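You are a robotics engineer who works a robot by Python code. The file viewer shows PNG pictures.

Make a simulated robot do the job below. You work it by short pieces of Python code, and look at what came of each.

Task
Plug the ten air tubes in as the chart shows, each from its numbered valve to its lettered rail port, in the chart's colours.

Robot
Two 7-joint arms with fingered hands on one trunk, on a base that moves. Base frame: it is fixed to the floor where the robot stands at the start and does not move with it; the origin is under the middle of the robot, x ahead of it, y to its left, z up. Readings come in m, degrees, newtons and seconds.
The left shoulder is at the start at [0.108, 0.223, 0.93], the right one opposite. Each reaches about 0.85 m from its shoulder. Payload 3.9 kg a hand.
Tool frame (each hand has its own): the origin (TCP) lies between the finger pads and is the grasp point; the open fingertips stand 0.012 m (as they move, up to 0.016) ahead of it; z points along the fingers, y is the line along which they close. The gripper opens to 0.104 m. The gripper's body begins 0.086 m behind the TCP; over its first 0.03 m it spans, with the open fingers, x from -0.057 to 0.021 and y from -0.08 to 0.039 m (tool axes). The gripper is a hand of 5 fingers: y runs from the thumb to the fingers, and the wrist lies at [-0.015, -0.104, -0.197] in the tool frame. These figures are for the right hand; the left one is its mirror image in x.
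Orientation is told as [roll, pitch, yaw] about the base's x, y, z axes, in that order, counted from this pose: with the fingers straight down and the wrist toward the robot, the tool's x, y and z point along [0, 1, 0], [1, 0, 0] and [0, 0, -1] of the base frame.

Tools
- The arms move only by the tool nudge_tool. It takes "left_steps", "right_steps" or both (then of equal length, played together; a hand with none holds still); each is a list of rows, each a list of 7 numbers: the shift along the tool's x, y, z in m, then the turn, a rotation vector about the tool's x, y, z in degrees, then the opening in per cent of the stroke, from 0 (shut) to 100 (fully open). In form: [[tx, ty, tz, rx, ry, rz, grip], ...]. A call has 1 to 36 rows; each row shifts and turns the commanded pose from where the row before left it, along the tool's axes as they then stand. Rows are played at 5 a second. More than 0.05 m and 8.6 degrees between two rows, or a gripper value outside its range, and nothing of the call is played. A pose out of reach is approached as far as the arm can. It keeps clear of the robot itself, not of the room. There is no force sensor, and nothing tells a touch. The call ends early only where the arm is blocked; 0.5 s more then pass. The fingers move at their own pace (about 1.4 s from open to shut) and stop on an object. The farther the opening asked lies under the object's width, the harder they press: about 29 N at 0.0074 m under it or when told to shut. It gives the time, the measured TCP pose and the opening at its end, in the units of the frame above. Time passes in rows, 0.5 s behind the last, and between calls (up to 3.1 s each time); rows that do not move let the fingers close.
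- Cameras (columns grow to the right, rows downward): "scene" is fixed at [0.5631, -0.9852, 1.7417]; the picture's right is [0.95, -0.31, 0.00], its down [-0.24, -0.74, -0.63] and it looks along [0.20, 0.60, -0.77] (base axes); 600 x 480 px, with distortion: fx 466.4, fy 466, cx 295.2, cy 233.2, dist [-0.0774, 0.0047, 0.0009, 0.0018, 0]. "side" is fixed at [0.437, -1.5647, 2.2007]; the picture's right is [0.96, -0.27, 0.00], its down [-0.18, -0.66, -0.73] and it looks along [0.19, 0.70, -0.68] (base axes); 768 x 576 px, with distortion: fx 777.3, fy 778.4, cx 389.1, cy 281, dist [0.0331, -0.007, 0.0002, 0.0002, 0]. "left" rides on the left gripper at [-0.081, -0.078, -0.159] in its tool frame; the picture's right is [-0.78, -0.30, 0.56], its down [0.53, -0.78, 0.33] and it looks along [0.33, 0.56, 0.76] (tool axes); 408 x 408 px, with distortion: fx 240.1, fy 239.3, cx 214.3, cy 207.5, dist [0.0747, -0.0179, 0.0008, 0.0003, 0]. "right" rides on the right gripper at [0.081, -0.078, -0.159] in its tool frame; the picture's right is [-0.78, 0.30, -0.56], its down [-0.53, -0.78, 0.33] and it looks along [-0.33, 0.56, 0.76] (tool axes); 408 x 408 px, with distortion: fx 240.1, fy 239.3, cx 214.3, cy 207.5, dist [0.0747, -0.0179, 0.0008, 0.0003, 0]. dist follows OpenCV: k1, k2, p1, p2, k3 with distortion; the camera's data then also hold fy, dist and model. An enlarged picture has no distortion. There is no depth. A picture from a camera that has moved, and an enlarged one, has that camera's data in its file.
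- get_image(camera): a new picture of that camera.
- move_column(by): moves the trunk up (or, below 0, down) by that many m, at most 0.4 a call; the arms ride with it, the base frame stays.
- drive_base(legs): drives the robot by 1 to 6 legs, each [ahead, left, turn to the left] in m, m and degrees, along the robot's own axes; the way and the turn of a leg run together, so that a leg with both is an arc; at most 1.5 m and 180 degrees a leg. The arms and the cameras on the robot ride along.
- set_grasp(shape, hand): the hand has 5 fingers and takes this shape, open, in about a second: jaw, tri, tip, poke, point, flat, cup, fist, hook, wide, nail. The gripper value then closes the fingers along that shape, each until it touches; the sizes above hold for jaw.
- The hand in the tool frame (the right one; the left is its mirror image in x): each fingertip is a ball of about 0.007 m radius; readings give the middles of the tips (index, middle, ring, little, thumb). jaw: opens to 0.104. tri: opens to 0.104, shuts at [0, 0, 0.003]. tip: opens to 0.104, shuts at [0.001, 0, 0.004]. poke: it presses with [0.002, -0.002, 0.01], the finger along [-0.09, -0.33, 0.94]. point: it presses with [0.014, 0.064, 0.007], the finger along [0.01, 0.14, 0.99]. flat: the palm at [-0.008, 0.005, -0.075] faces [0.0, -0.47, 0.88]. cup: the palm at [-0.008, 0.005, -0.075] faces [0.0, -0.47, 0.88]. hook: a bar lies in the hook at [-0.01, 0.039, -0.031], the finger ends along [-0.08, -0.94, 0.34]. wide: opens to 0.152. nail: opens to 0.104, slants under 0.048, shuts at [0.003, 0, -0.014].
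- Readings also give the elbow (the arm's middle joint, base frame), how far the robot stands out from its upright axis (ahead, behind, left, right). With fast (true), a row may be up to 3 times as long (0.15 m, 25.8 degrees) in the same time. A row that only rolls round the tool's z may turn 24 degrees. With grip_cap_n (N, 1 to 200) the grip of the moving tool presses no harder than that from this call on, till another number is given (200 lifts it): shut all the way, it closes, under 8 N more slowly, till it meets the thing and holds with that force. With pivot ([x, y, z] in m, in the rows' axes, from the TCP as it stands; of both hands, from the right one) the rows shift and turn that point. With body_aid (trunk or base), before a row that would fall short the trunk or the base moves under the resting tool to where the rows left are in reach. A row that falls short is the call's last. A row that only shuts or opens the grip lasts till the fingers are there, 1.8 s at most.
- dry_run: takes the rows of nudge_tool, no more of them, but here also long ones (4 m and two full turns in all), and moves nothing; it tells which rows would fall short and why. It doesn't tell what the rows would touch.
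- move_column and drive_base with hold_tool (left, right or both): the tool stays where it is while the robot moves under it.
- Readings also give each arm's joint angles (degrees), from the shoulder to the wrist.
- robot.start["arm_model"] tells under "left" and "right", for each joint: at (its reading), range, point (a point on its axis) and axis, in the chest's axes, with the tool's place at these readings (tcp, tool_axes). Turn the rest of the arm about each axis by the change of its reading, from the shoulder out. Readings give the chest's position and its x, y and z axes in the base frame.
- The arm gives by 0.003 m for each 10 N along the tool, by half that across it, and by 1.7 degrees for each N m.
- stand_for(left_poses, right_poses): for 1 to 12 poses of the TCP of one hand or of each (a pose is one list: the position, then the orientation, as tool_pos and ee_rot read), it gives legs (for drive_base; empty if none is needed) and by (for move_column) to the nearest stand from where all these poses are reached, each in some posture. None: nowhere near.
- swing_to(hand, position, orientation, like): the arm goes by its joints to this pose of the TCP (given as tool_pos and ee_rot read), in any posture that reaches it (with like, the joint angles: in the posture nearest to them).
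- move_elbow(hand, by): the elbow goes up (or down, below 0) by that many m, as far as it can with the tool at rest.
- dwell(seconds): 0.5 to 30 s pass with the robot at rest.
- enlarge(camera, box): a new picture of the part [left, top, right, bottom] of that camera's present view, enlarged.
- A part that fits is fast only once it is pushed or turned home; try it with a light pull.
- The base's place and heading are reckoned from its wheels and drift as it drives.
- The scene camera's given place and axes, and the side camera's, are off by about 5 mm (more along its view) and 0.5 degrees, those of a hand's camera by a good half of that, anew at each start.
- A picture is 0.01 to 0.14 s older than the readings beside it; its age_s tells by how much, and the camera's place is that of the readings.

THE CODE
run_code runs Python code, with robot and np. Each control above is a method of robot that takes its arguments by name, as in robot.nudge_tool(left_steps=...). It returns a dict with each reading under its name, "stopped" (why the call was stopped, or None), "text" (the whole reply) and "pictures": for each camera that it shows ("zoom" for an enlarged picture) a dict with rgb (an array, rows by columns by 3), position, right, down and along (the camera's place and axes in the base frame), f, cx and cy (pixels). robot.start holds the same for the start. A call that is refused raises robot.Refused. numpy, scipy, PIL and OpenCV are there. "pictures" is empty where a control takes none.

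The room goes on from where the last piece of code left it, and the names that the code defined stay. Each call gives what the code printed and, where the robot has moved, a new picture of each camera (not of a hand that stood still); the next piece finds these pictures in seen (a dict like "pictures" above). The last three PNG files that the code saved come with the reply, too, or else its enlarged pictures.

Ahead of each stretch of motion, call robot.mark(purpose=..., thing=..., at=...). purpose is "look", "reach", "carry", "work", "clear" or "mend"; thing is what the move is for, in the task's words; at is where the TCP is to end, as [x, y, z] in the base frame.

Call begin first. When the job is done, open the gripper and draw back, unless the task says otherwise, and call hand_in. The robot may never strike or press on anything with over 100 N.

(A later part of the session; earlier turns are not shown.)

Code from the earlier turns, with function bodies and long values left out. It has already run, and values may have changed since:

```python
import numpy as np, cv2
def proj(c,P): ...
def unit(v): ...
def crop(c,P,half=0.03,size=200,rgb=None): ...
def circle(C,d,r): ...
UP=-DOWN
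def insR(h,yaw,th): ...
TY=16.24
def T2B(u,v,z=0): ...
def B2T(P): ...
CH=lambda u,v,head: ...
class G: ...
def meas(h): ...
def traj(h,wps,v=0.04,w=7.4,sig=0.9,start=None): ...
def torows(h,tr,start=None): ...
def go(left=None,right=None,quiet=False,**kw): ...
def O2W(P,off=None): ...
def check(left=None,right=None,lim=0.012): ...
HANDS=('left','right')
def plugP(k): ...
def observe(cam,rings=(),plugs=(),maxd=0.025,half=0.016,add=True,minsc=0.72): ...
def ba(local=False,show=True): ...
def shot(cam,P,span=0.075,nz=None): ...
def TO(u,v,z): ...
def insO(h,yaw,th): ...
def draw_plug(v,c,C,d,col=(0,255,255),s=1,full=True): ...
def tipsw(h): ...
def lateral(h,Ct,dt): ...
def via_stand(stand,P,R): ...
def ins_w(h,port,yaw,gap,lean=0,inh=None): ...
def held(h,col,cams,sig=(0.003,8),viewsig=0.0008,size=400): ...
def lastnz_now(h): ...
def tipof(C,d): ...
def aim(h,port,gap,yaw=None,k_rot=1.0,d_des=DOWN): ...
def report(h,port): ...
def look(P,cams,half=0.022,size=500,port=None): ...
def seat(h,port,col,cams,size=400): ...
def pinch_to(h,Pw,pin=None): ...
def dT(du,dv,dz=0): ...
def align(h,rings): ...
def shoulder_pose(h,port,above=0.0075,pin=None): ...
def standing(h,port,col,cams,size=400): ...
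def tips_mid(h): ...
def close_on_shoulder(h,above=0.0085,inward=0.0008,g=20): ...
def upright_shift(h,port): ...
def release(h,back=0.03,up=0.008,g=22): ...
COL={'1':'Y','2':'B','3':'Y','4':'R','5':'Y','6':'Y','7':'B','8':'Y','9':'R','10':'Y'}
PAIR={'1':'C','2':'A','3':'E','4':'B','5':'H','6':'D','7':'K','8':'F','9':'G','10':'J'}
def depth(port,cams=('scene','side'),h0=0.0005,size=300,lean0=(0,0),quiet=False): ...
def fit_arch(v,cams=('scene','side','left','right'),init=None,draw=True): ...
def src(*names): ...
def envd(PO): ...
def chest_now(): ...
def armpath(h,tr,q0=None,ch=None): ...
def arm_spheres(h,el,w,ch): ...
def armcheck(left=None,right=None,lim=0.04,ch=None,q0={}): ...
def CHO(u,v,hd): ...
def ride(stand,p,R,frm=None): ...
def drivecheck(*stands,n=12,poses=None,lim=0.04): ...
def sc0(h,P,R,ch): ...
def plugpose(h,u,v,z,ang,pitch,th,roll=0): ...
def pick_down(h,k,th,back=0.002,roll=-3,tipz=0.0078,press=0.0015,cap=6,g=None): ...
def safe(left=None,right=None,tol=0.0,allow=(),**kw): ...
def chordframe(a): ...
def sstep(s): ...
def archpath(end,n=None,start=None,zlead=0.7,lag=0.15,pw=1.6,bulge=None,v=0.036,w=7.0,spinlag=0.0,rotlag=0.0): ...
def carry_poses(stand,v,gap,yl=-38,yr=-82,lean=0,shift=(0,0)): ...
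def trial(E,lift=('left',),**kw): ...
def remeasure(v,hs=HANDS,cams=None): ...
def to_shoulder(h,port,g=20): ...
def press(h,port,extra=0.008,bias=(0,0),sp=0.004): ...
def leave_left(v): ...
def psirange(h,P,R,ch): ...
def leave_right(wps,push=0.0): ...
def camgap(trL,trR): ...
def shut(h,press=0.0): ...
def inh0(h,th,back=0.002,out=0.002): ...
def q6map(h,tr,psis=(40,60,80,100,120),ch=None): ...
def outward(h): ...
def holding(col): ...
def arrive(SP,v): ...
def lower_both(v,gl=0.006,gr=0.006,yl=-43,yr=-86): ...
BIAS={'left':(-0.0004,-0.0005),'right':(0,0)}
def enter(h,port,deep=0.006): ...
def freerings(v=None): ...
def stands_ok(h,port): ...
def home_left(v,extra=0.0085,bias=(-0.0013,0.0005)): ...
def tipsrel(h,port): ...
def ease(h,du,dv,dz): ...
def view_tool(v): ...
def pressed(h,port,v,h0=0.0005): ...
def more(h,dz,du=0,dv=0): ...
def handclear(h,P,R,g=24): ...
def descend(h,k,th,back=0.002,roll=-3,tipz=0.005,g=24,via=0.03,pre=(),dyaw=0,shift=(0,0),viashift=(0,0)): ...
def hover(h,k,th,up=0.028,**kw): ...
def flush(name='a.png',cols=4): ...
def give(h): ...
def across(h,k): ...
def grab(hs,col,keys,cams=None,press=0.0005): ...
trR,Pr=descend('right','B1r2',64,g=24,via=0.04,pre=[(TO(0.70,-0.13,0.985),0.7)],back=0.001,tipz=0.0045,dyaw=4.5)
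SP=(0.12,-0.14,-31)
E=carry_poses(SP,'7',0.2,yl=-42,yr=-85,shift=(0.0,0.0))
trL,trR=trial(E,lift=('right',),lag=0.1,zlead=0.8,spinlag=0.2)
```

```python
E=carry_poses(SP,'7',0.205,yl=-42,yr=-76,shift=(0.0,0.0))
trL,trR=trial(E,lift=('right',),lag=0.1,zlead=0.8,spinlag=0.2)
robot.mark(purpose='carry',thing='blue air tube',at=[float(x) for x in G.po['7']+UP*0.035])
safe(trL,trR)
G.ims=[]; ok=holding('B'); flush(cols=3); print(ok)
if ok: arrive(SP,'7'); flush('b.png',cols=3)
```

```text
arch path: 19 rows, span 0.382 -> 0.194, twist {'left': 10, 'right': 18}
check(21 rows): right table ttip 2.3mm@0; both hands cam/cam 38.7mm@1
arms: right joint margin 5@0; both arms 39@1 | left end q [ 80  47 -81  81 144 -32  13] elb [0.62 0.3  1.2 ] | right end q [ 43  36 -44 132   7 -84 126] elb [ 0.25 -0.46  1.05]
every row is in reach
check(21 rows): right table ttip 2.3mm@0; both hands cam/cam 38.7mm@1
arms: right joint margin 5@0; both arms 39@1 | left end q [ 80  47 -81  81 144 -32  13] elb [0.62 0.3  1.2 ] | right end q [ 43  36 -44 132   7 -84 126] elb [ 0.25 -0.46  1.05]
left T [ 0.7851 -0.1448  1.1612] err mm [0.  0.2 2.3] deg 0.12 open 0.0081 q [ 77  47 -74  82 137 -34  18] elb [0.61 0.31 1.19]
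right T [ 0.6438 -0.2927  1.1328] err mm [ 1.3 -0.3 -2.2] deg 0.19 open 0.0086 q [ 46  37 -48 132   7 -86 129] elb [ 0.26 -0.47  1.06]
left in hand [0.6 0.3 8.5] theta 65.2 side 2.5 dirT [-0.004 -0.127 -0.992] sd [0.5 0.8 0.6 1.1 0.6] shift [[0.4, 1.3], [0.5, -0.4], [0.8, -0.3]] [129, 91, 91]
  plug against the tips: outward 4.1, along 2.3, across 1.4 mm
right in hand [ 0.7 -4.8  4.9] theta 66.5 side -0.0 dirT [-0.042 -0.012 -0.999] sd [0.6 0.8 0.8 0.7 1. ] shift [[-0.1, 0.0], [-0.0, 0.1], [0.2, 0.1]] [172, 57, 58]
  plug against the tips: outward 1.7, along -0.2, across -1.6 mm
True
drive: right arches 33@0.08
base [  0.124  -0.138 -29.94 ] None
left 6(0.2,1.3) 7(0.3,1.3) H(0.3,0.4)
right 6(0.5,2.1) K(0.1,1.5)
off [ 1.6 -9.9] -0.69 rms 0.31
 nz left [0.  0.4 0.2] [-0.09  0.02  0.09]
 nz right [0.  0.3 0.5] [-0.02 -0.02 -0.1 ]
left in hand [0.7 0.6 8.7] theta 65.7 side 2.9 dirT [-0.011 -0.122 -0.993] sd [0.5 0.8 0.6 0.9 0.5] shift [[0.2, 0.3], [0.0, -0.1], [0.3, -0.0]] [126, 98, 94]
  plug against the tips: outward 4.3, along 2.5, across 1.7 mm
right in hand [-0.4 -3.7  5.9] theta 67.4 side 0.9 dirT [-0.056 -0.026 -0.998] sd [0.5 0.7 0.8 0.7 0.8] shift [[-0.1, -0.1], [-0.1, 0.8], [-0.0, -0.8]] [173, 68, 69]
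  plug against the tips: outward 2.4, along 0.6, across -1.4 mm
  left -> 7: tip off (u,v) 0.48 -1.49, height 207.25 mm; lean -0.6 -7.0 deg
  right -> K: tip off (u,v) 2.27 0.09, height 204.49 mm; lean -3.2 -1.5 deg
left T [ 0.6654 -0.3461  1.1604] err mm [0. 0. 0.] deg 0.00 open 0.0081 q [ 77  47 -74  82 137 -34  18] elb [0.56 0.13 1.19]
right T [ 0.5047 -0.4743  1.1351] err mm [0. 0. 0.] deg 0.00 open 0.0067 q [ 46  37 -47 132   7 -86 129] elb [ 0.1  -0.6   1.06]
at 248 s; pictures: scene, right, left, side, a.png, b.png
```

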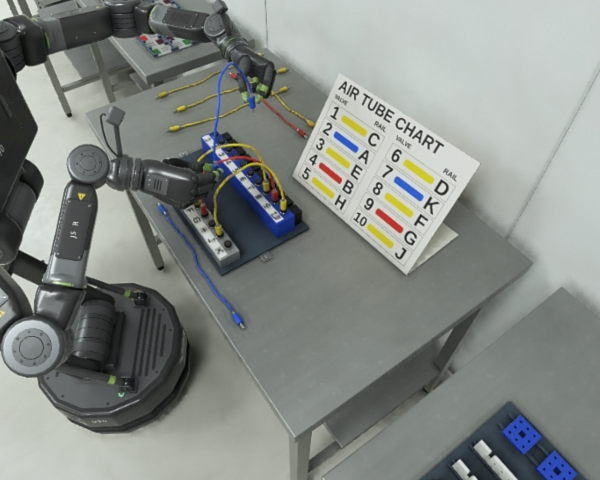

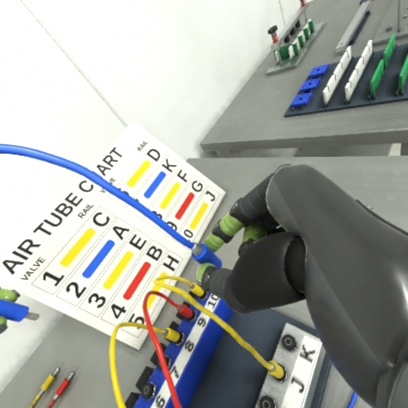

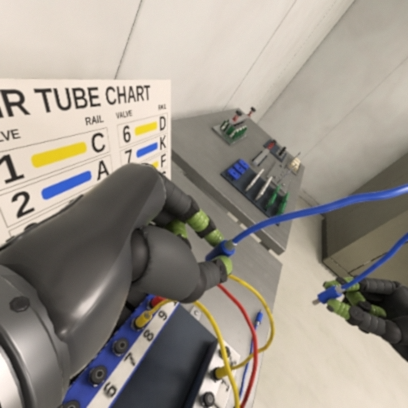

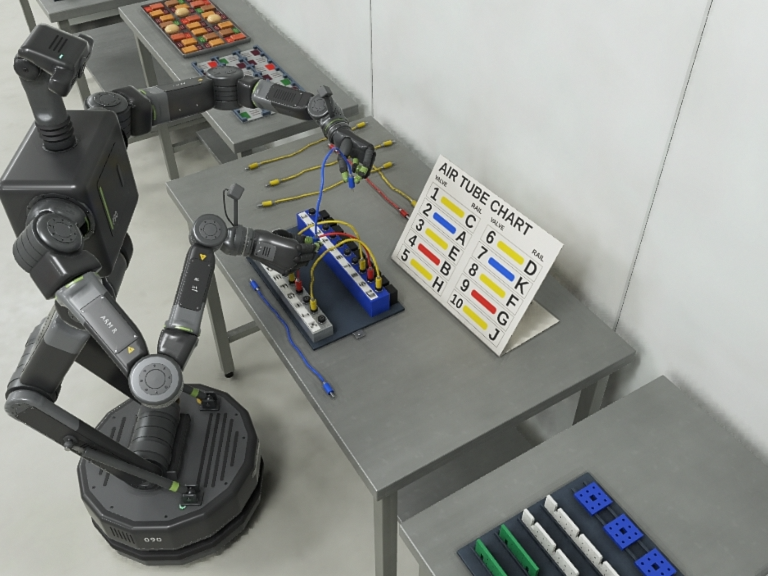

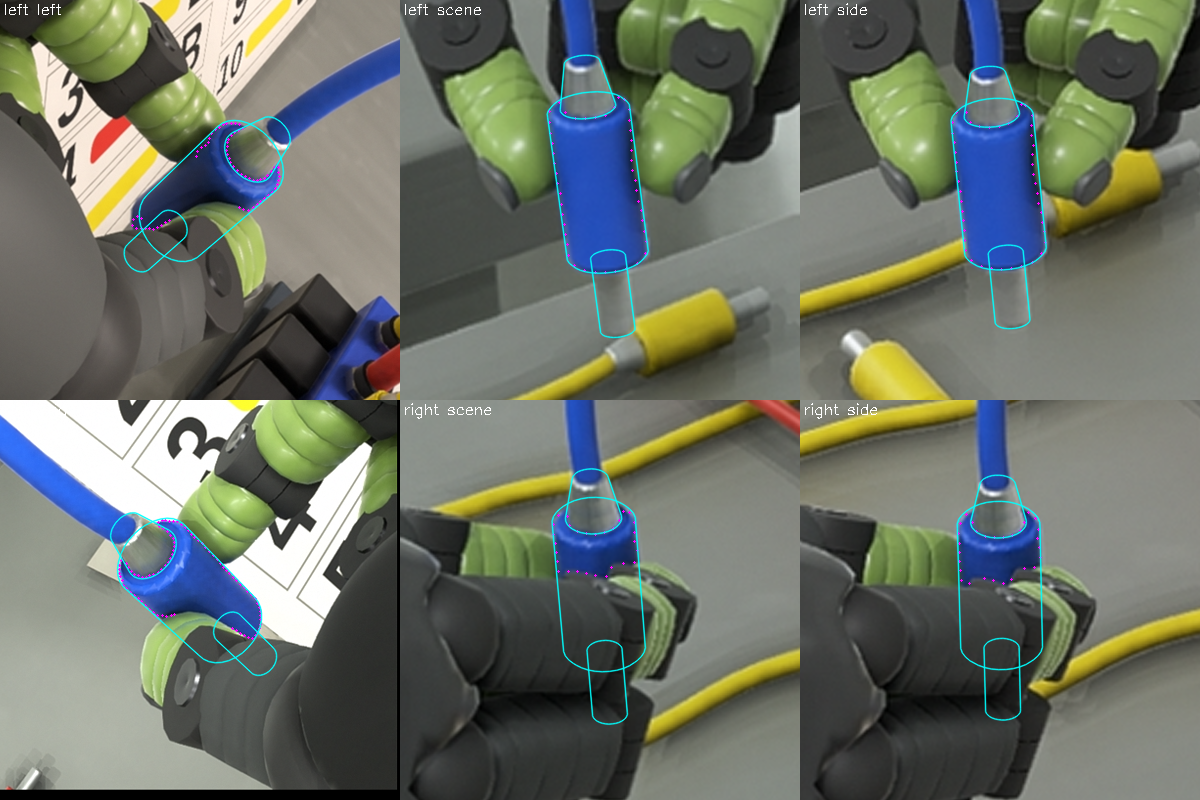

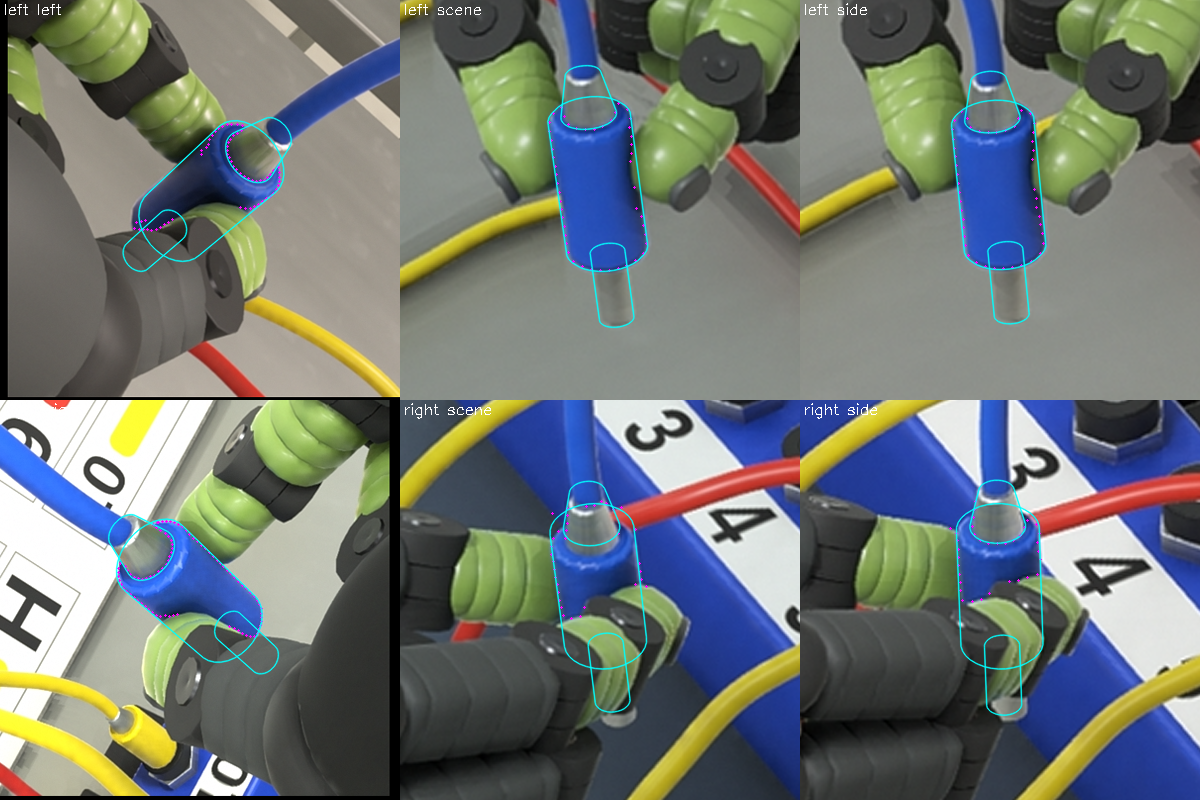

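```python
def lower_both(v,gl=0.006,gr=0.006,yl=-43,yr=-86,off=None):
    out=[]
    for h,port,gap,yaw in (('left',v,gl,yl),('right',PAIR[v],gr,yr)):
        P,R=aim(h,port,gap,yaw); p,R0_=G.cmd[h]; wps=[]
        if off: wps=[(P+UP*0.125+dT(*off[h]),R,0,0.03),(P+UP*0.075+dT(*off[h])*0.8,R,0,0.028),(P+UP*0.025,R,0,0.022)]
        else: wps=[(P+UP*0.025+(p-P)*[0.15,0.15,0],R,0,0.028)]
        out.append(traj(h,wps+[(P,R,0,0.010)],sig=0.9))
    return out
trL,trR=lower_both('7',yl=-42,yr=-76,off={'left':(0.012,0.008),'right':(-0.008,-0.006)})
safe(trL,trR,tol=0.008)
G.ims=[]
remeasure('7'); flush(cols=4)
```

```text
check(12 rows): clear
arms: clear | left end q [ 61  39 -76  67 143 -34  -6] elb [0.55 0.09 1.11] | right end q [ 26  40 -60 115 -25 -57 153] elb [ 0.02 -0.57  1.01]
left T [ 0.6653 -0.3467  0.9621] err mm [0.2 1.6 2. ] deg 0.36 open 0.0081 q [ 58  38 -70  68 137 -35  -3] elb [0.54 0.1  1.1 ]
right T [ 0.5024 -0.4734  0.9362] err mm [ 1.   2.1 -0.1] deg 0.25 open 0.0066 q [ 21  38 -54 115 -26 -56 148] elb [ 0.02 -0.55  0.99]
left 5(0.8,0.4) H(-0.8,-1.6)
right 6(3.3,3.5) H(1.7,2.3)
left in hand [1.2 0.4 8.4] theta 66.8 side 1.5 dirT [-0.003  0.029 -1.   ] sd [0.5 0.5 0.5 0.6 0.5] shift [[0.3, 0.2], [-0.1, -0.1], [-0.1, -0.1], [0.1, -0.3]] [142, 229, 75, 89]
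  plug against the tips: outward 3.9, along 2.6, across 1.5 mm
  left -> 7: tip off (u,v) 0.12 1.69, height 6.63 mm; lean -0.2 1.6 deg
right in hand [-0.9 -3.   7.2] theta 67.8 side 1.5 dirT [-0.003 -0.015 -1.   ] sd [0.4 0.5 0.5 0.6 0.5] shift [[-0.1, 0.3], [0.6, 0.1], [0.2, -0.0], [0.2, -0.1]] [177, 148, 73, 67]
  plug against the tips: outward 3.4, along 1.6, across -0.7 mm
  right -> K: tip off (u,v) 0.93 -0.31, height 4.42 mm; lean -0.2 -0.9 deg
at 251 s; pictures: scene, right, left, side, a.png
```

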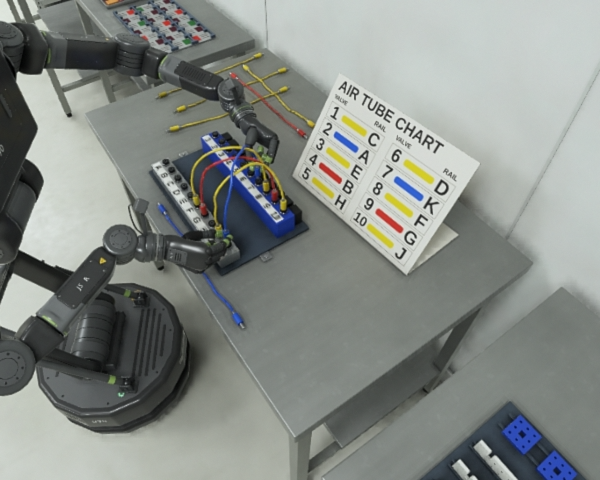

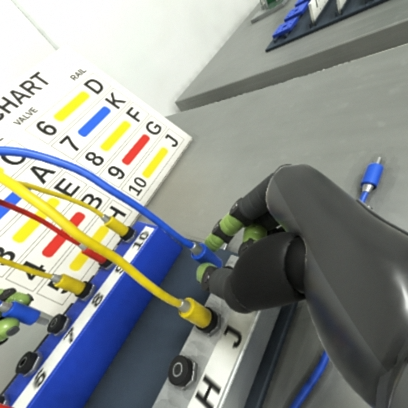

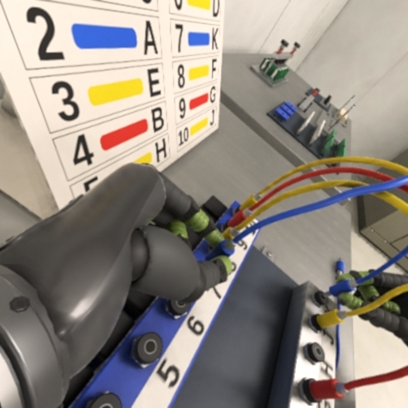

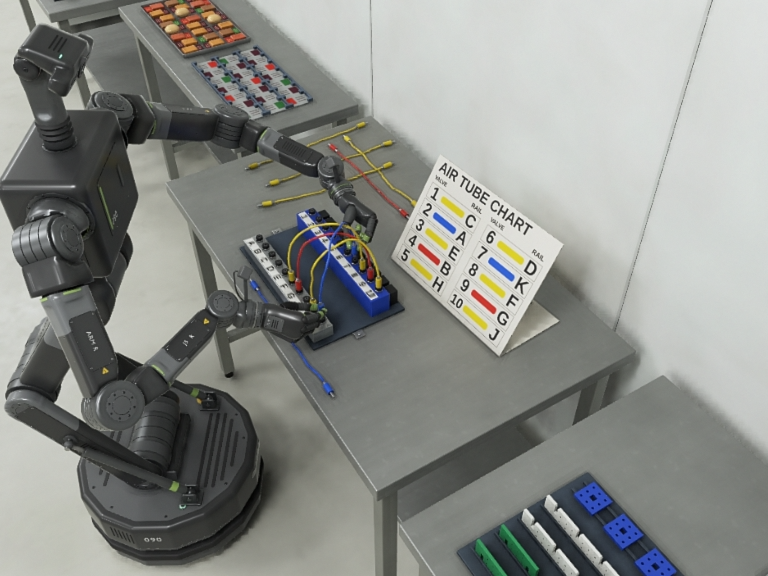

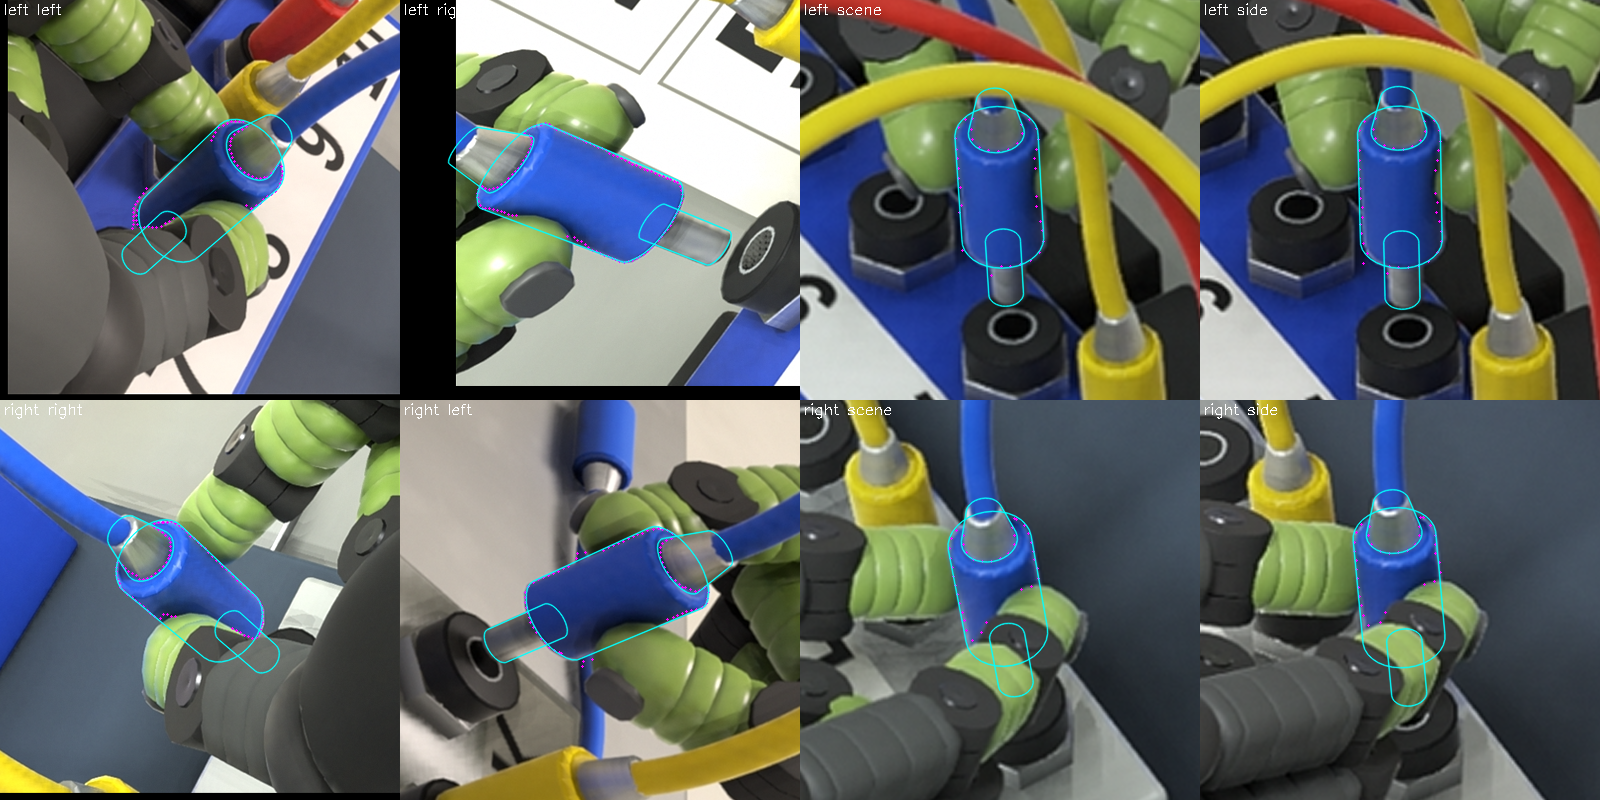

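```python
def remeasure(v,hs=HANDS,cams=None,own=False):
    col=COL[v]; free=[k for k in G.po if k not in G.done]
    for h in HANDS:
        rings=[k for k in free if own or k not in (v,PAIR[v])]
        c=robot.get_image(camera=h)['pictures'][h]
        G.views=[w for w in G.views if not(w['cam']==h and w['stand']==G.stand and np.linalg.norm(w['c']['position']-c['position'])<1e-5)]
        observe(h,rings=rings,half=0.006)
    ba(local=True,show=False)
    for h in hs:
        held(h,col,(cams or {}).get(h,('left','right','scene','side') if h=='left' else ('right','left','scene','side'))); lateral(h,*G.inh[h]); report(h,v if h=='left' else PAIR[v])
G.ims=[]; remeasure('7',own=True); G.ims=[]
for h,port,o in (('left','7','right'),('right','K','left')):
    for cam in (o,'side'):
        z=shot(cam,G.po[port]+UP*0.004,0.04,nz=lastnz_now(cam)); v=z['rgb'].copy(); C,d=G.plug[h]; draw_plug(v,z,C,d)
        cv2.polylines(v,[(proj(z,circle(G.po[port],UP,0.004))*8).astype(np.int32)],True,(255,0,255),1,cv2.LINE_AA,3)
        G.ims.append(crop(z,G.po[port]+UP*0.004,0.016,420,v))
flush()
```

```text
left 5(0.2,-0.5) H(-1.2,-2.6)
right 6(2.8,2.6) 7(2.9,2.2) H(1.2,1.4)
left in hand [1.2 0.4 8.4] theta 67.0 side 1.6 dirT [ 0.     0.029 -1.   ] sd [0.5 0.5 0.5 0.6 0.5] shift [[0.3, 0.3], [-0.1, -0.1], [-0.1, -0.1], [0.1, -0.3]] [146, 229, 83, 88]
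  plug against the tips: outward 3.8, along 2.6, across 1.5 mm
  left -> 7: tip off (u,v) 0.26 1.75, height 6.59 mm; lean 0.0 1.7 deg
right in hand [-0.9 -3.   7.2] theta 67.8 side 1.4 dirT [-0.004 -0.013 -1.   ] sd [0.4 0.5 0.5 0.6 0.5] shift [[-0.1, 0.3], [0.5, 0.1], [0.0, -0.1], [0.2, -0.0]] [176, 147, 69, 68]
  plug against the tips: outward 3.4, along 1.6, across -0.7 mm
  right -> K: tip off (u,v) 0.93 -0.23, height 4.38 mm; lean -0.2 -0.7 deg
at 251 s; pictures: a.png
```

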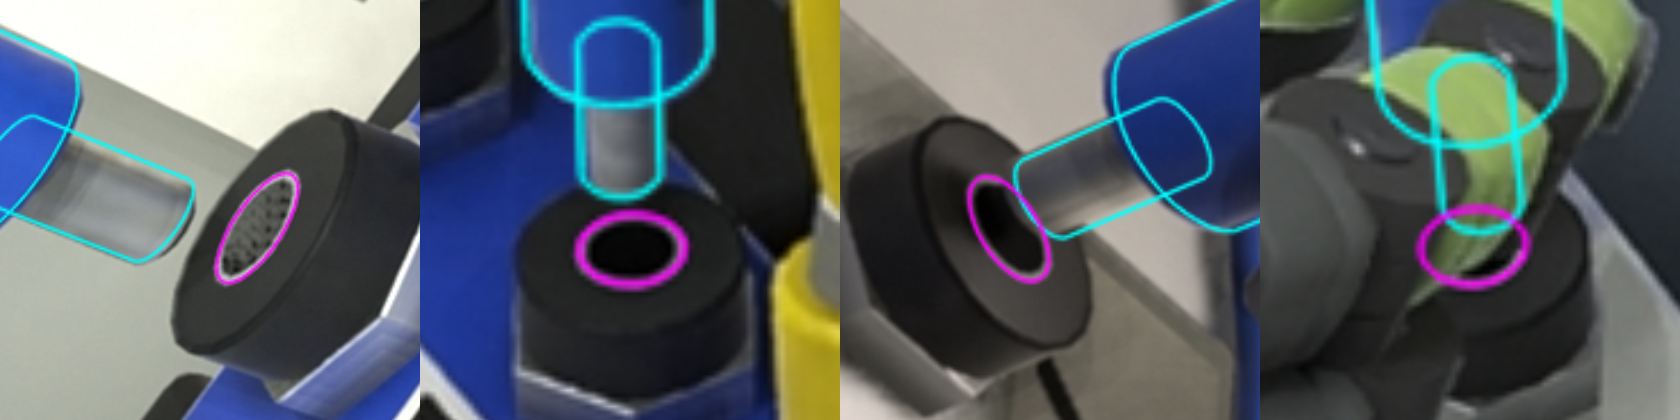

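```python
def enter(h,port,deep=0.006,kb=1.0):
    P,R=aim(h,port,0.002,k_rot=0.7); P=P+dT(*BIAS[h])*kb; return traj(h,[(P,R,0,0.003),(P-UP*(0.002+deep),R,0,0.003)],sig=0.5)
robot.mark(purpose='work',thing='blue air tube',at=[float(x) for x in G.po['7']+UP*0.025])
trL=enter('left','7',0.0065,kb=0.4); trR=enter('right','K',0.006)
safe(trL,trR,allow=('ports',))
G.ims=[]
remeasure('7'); flush(cols=4)
```

```text
check(6 rows): clear
arms: clear | left end q [ 57  37 -71  65 141 -35  -8] elb [0.54 0.08 1.09] | right end q [ 20  38 -54 114 -27 -54 149] elb [ 0.01 -0.55  0.99]
left T [ 0.664  -0.3498  0.9486] err mm [-0.1 -0.1  1.7] deg 0.27 open 0.0089 q [ 55  37 -68  66 138 -36  -6] elb [0.53 0.1  1.09]
right T [ 0.5022 -0.473   0.9252] err mm [ 1.6  2.7 -0.6] deg 0.49 open 0.0082 q [ 20  37 -54 113 -28 -54 149] elb [ 0.02 -0.55  0.99]
left 5(0.5,-0.9) H(0.3,-1.6)
right 6(-0.9,0.4) H(-0.2,0.6)
left in hand [-0.9  0.1  7.5] theta 67.6 side 1.6 dirT [ 0.008  0.018 -1.   ] sd [0.5 0.5 0.5 0.6 0.5] shift [[0.2, 0.2], [-0.0, -0.1], [-0.2, -0.2], [0.0, -0.2]] [136, 223, 76, 78]
  plug against the tips: outward 4.5, along 2.5, across 1.0 mm
  left -> 7: tip off (u,v) -0.96 -0.69, height -3.42 mm; lean 0.5 1.0 deg
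right in hand [ 1.  -3.8  5.9] theta 69.9 side 2.2 dirT [-0.028 -0.028 -0.999] sd [0.4 0.5 0.5 0.7 0.5] shift [[-0.2, 0.2], [0.2, 0.0], [0.0, 0.1], [0.1, 0.0]] [170, 161, 73, 67]
  plug against the tips: outward 2.7, along 0.3, across -1.2 mm
  right -> K: tip off (u,v) -0.11 0.38, height -2.96 mm; lean -1.6 -1.6 deg
at 253 s; pictures: scene, right, left, side, a.png
```

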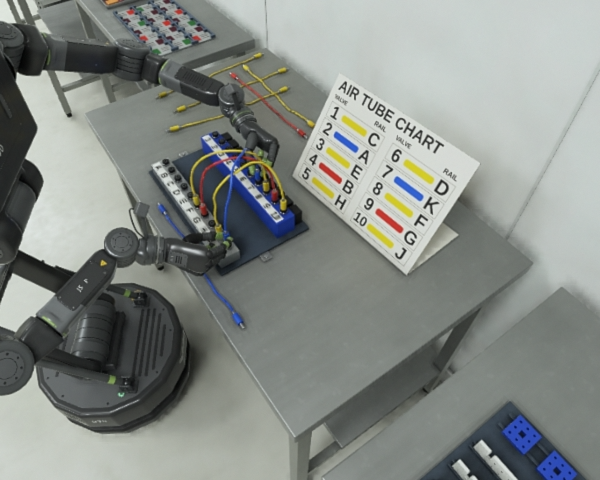

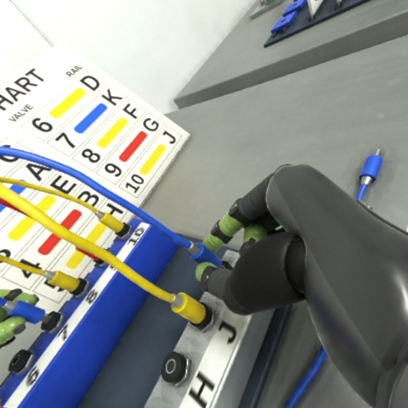

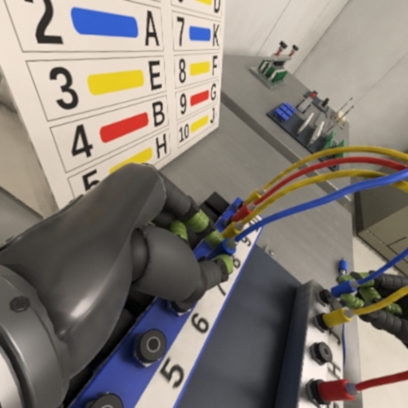

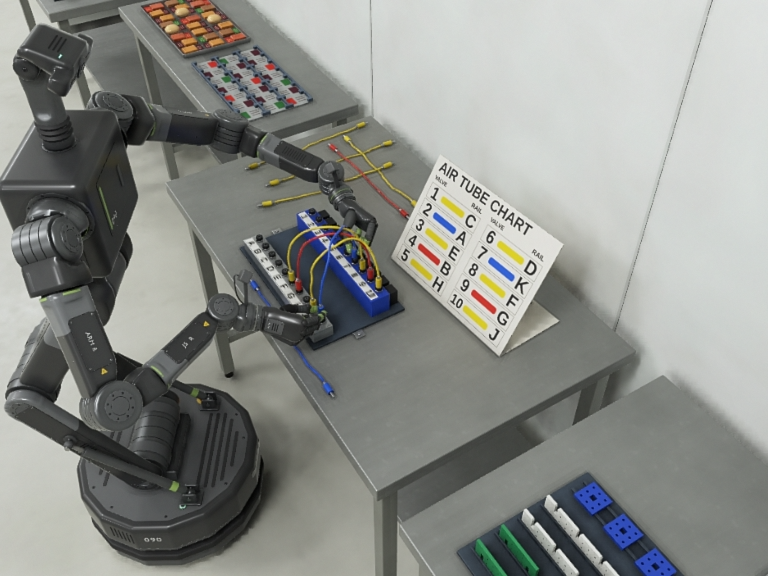

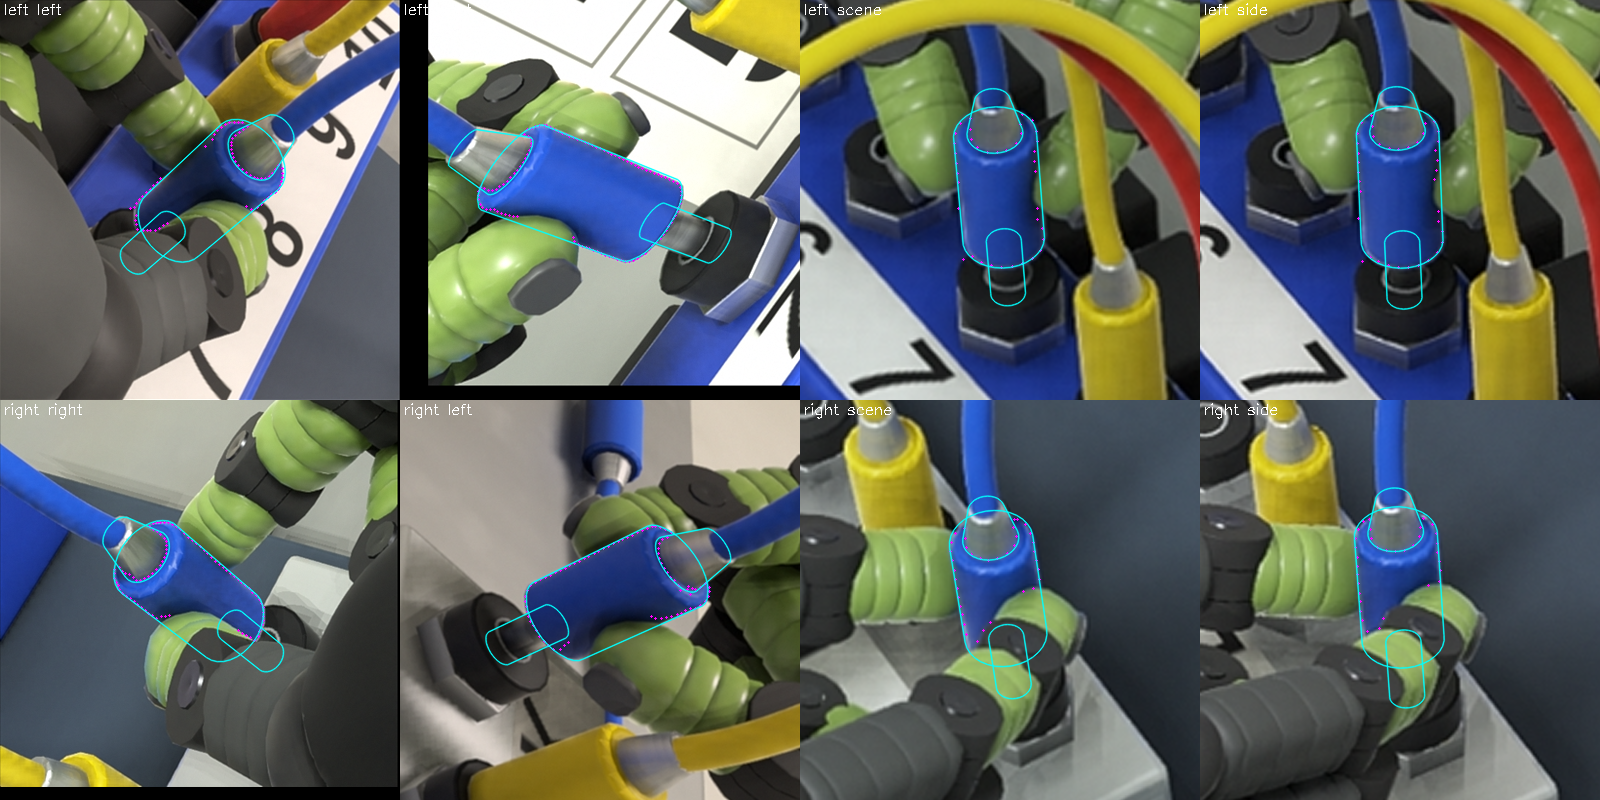

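```python
G.ims=[]; old={k:v.copy() for k,v in G.arch.items()}
for k in ('10','9','8'):
    fit_arch(k,cams=('scene','side','left','right'),draw=False); print('  moved up to %.0f mm'%(np.linalg.norm(G.arch[k]-old[k],axis=1).max()*1000))
look(T2B(0.58,-0.42,1.02),('scene','side'),half=0.13,size=700); flush()
```

```text
arch 10 top [ 0.587 -0.447  1.074] len 0.346
  moved up to 7 mm
arch 9 top [ 0.581 -0.411  1.074] len 0.348
  moved up to 19 mm
arch 8 top [ 0.577 -0.382  1.073] len 0.352
  moved up to 36 mm
at 253 s; pictures: a.png
```

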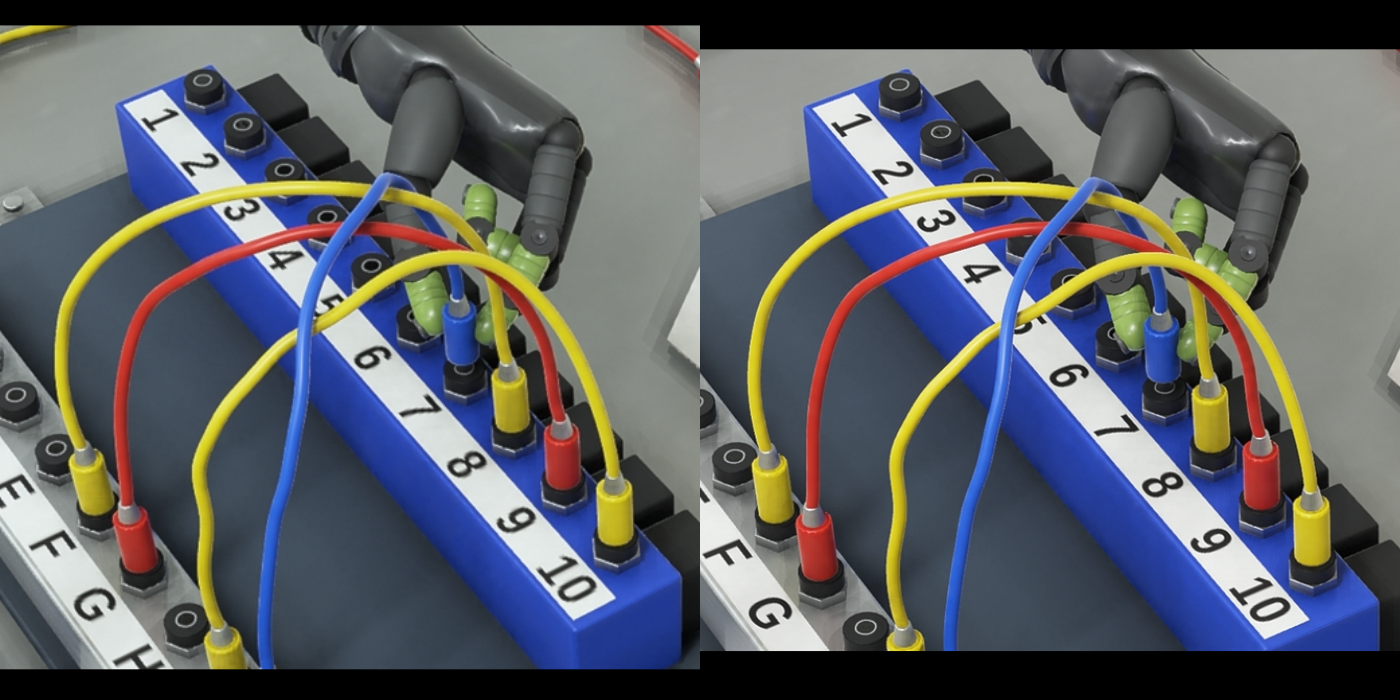

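```python
def home_left(v,extra=0.0085,bias=(-0.0008,0.0018),g=19,cams=('left','right','scene','side')):
    col=COL[v]; safe(to_shoulder('left',v,g=g),allow=('ports','arches'))
    observe('right',rings=freerings(v),half=0.006); align('left',freerings(v)); standing('left',v,col,cams)
    if not stands_ok('left',v): print('NOT STANDING'); return False
    safe(press('left',v,extra=extra,bias=bias),allow=('ports','arches'),grip_cap_n=12)
    pressed('left',v,v); return True
G.ims=[]; home_left('7'); flush(cols=4)
```

```text
check(7 rows): clear
arms: clear | left end q [ 57  37 -69  67 136 -35  -2] elb [0.54 0.08 1.1 ]
left T [ 0.6616 -0.3546  0.9664] err mm [ 0.4  0.6 -0.3] deg 0.20 open 0.0222 q [ 58  38 -72  69 138 -34  -3] elb [0.54 0.1  1.1 ]
right 6(-0.6,0.5) H(-0.1,0.5)
left 5(1.3,-1.3) H(0.8,-2.9)
  left -> 7: tip off (u,v) -0.92 -1.17, height -3.55 mm; lean 1.7 0.0 deg
  plug against the tips: outward -0.1, along -0.9, across -0.6 mm
   [158, 251, 80, 83] [[0.1, 0.4], [0.0, -0.3], [-0.0, -0.1], [0.1, -0.2]]
shift [1.2 3.  0. ] remaining 9.2
check(10 rows): clear
arms: clear | left end q [ 58  37 -71  66 140 -35  -6] elb [0.54 0.08 1.09]
left T [ 0.6624 -0.3512  0.9604] err mm [0.1 1.2 8. ] deg 0.47 open 0.0 q [ 57  38 -70  67 138 -35  -4] elb [0.54 0.09 1.09]
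right 6(-0.3,-0.7) H(0.5,0.2)
left 5(0.4,-0.2) 6(0.5,-0.4) H(-0.4,-1.1)
7: sleeve -0.76 mm above the collar, lean 2.3 -2.5 [235, 62, 67]
  tips rel port: index [ 1.5 -5.1 35.9] thumb [-8.6  6.2 35.8] mid [-3.6  0.5 35.9] tcp [ 1.9  2.  35.8]
  give 8.0
at 258 s; pictures: scene, left, side, a.png
```

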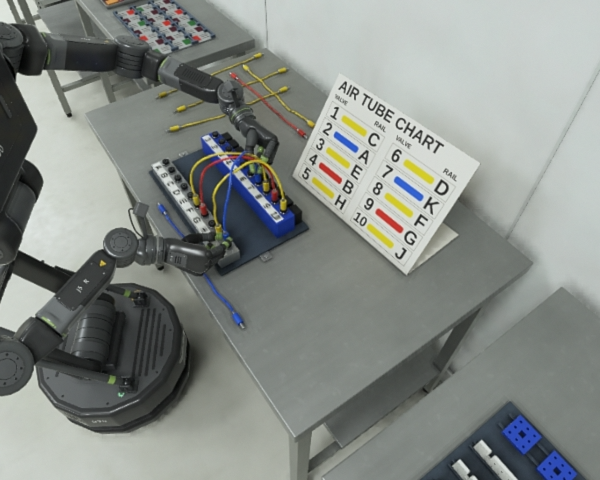

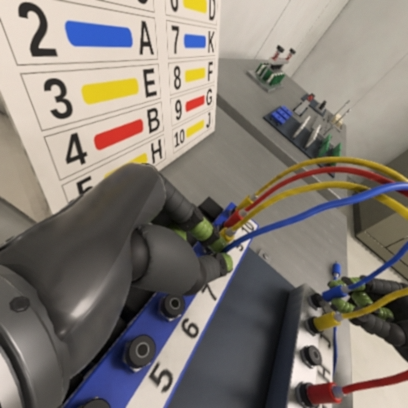

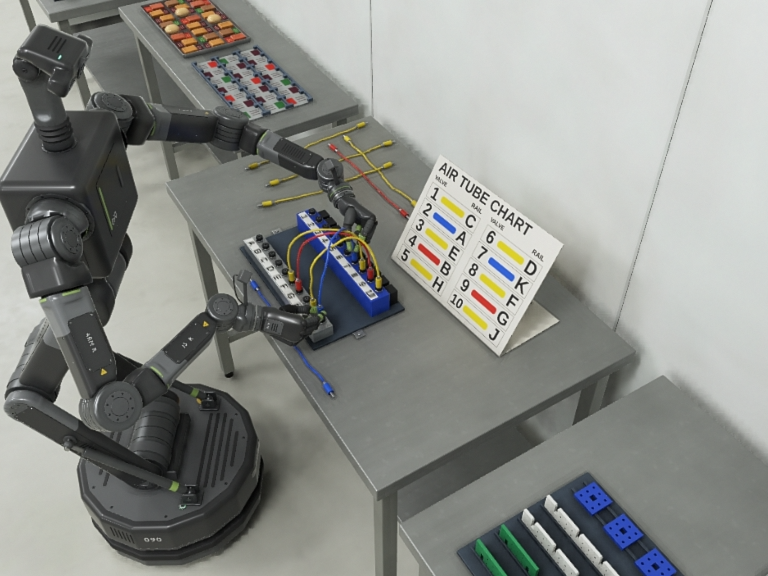

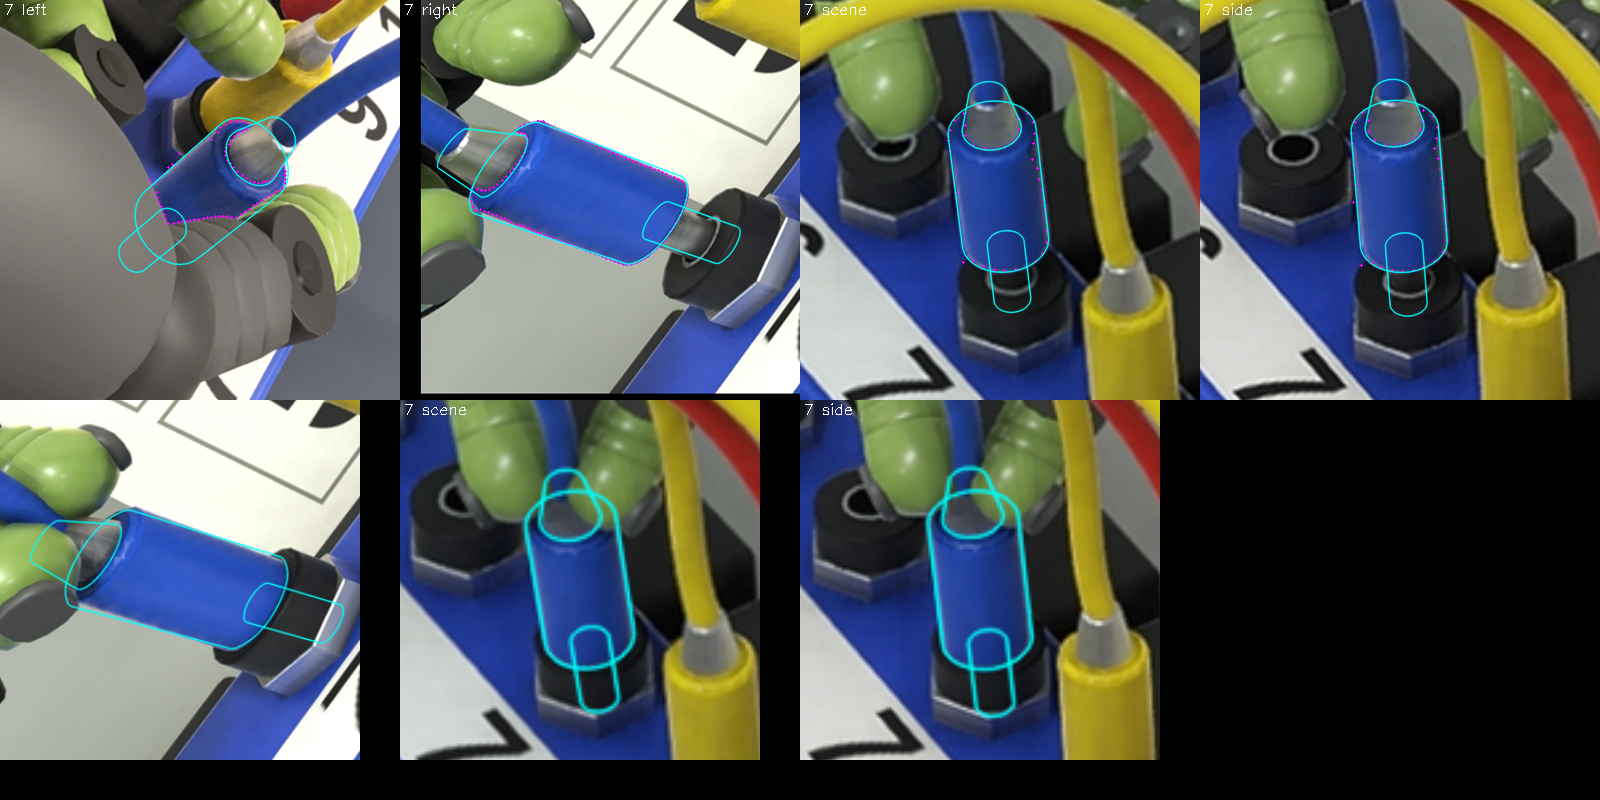

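```python
G.ims=[]; go(more('left',0.001,0.002,-0.0003)); pressed('left','7','7'); flush()
```

```text
left T [ 0.6634 -0.3526  0.9602] err mm [-0.6 -0.2  8.8] deg 0.57 open 0.0 q [ 57  37 -70  67 138 -35  -5] elb [0.54 0.1  1.09]
right 6(-0.8,-1.0) H(0.2,-0.0)
left 5(0.4,-1.2) 6(0.4,-1.4) H(-0.7,-2.2)
7: sleeve -1.03 mm above the collar, lean 0.7 -1.7 [233, 61, 69]
  tips rel port: index [ 2.6 -5.8 35.5] thumb [-7.5  5.6 35.3] mid [-2.4 -0.1 35.4] tcp [ 3.   1.4 35.3]
  give 8.8
at 259 s; pictures: scene, side, a.png
```

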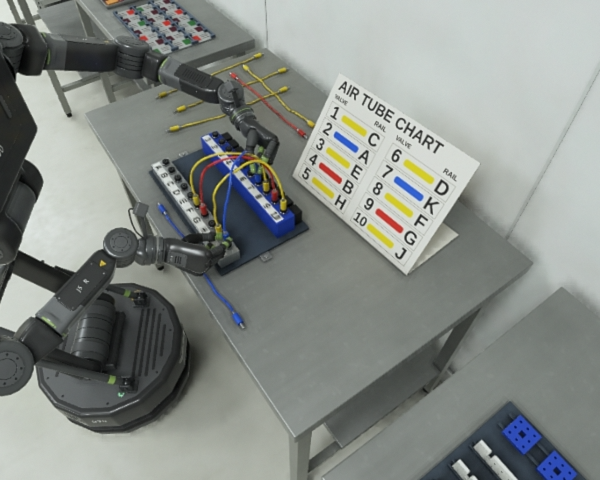

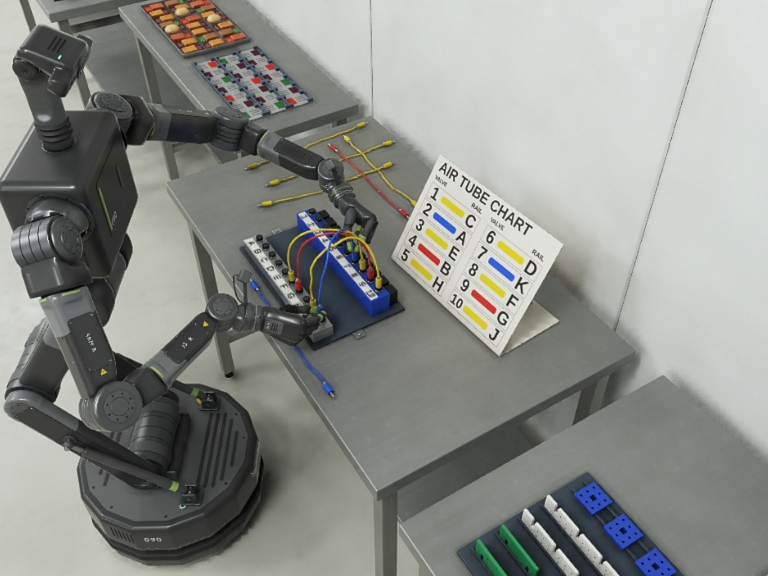

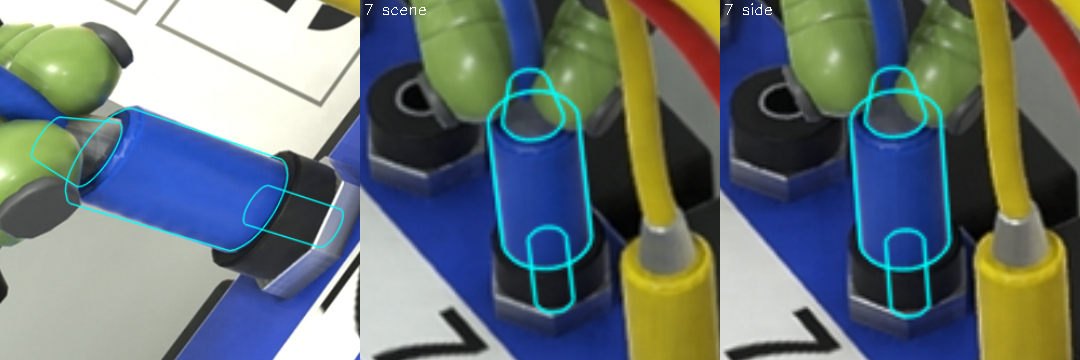

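```python
def leave_left(v,to=None):
    tr,st,pb=release('left',up=give('left')-0.0008); vp=B2T(G.po[PAIR[v]])[1]; vv=B2T(G.po[v])[1]
    return tr+traj('left',[(pb,st[1],22,0.02),to or (TO(0.68,max(vp+0.08,vv+0.10),1.01),insO('left',-68,52),26)],start=st)
def home_right(v,extra=0.0095,bias=(-0.0003,0),g=18,to=None):
    port=PAIR[v]; col=COL[v]; name={'Y':'yellow','R':'red','B':'blue'}[col]+' air tube'
    trL=leave_left(v,to); robot.mark(purpose='clear',thing=name,at=[float(x) for x in O2W(trL[-1][0])])
    safe(trL,allow=('ports','arches')); G.done.add(v)
    robot.mark(purpose='work',thing=name,at=[float(x) for x in G.po[port]+UP*0.035])
    safe(right=to_shoulder('right',port,g=g),allow=('ports','arches'))
    observe('left',rings=freerings(v),half=0.006); align('right',freerings(v))
    standing('right',port,col,('right','left','scene','side'))
    if not stands_ok('right',port): print('NOT STANDING'); return False
    safe(right=press('right',port,extra=extra,bias=bias),allow=('ports','arches'),grip_cap_n=12)
    pressed('right',port,v); return True
G.ims=[]; home_right('7'); depth('7'); flush(cols=4)
```

```text
check(13 rows): clear
arms: clear | left end q [ 69  39 -69  52 133 -73 -20] elb [0.56 0.08 1.15]
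left T [ 0.6829 -0.2525  1.0109] err mm [0.5 0.8 0.9] deg 0.24 open 0.0274 q [ 69  40 -70  55 134 -71 -20] elb [0.56 0.09 1.15]
check(7 rows): clear
arms: clear | right end q [ 22  38 -54 116 -24 -57 147] elb [ 0.02 -0.55  0.99]
right T [ 0.5055 -0.47    0.9436] err mm [ 1.1  1.1 -1.8] deg 0.30 open 0.0199 q [ 22  37 -55 116 -25 -57 147] elb [ 0.02 -0.55  0.99]
left 3(-3.2,-0.9) C(-4.4,-1.3) 4(-3.2,-1.0) 6(-3.1,-1.3) H(-4.0,-2.2)
right 6(-0.7,0.1) H(-0.6,0.2)
  right -> K: tip off (u,v) 0.44 0.25, height -3.52 mm; lean 0.1 -3.0 deg
  plug against the tips: outward -1.7, along 0.0, across -2.6 mm
   [184, 83, 65, 55] [[-0.2, 0.3], [0.4, -0.1], [0.2, 0.1], [0.3, 0.1]]
shift [-0.6 -2.3  0. ] remaining 9.2
check(10 rows): clear
arms: clear | right end q [ 21  37 -54 114 -26 -55 149] elb [ 0.01 -0.55  0.99]
right T [ 0.5045 -0.4709  0.9398] err mm [ 1.6  1.  10.5] deg 1.36 open 0.0001 q [ 21  37 -54 115 -27 -55 148] elb [ 0.02 -0.55  0.99]
left 3(-0.0,-1.6) C(-1.2,-2.1) 4(0.0,-1.7) 6(0.2,-2.1) H(-0.8,-3.3)
right 6(0.2,0.2) H(0.1,0.2)
K: sleeve 4.12 mm above the collar, lean -1.4 -3.2 [87, 48, 52]
  tips rel port: index [ 3.2 -5.4 37.5] thumb [-1.   9.6 38.8] mid [ 1.1  2.1 38.2] tcp [-2.1 -1.6 38.1]
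  give 10.5
7: sleeve -1.14 mm above the collar, lean -1.4 -3.0 [76, 83]
at 268 s; pictures: scene, right, left, side, a.png
```

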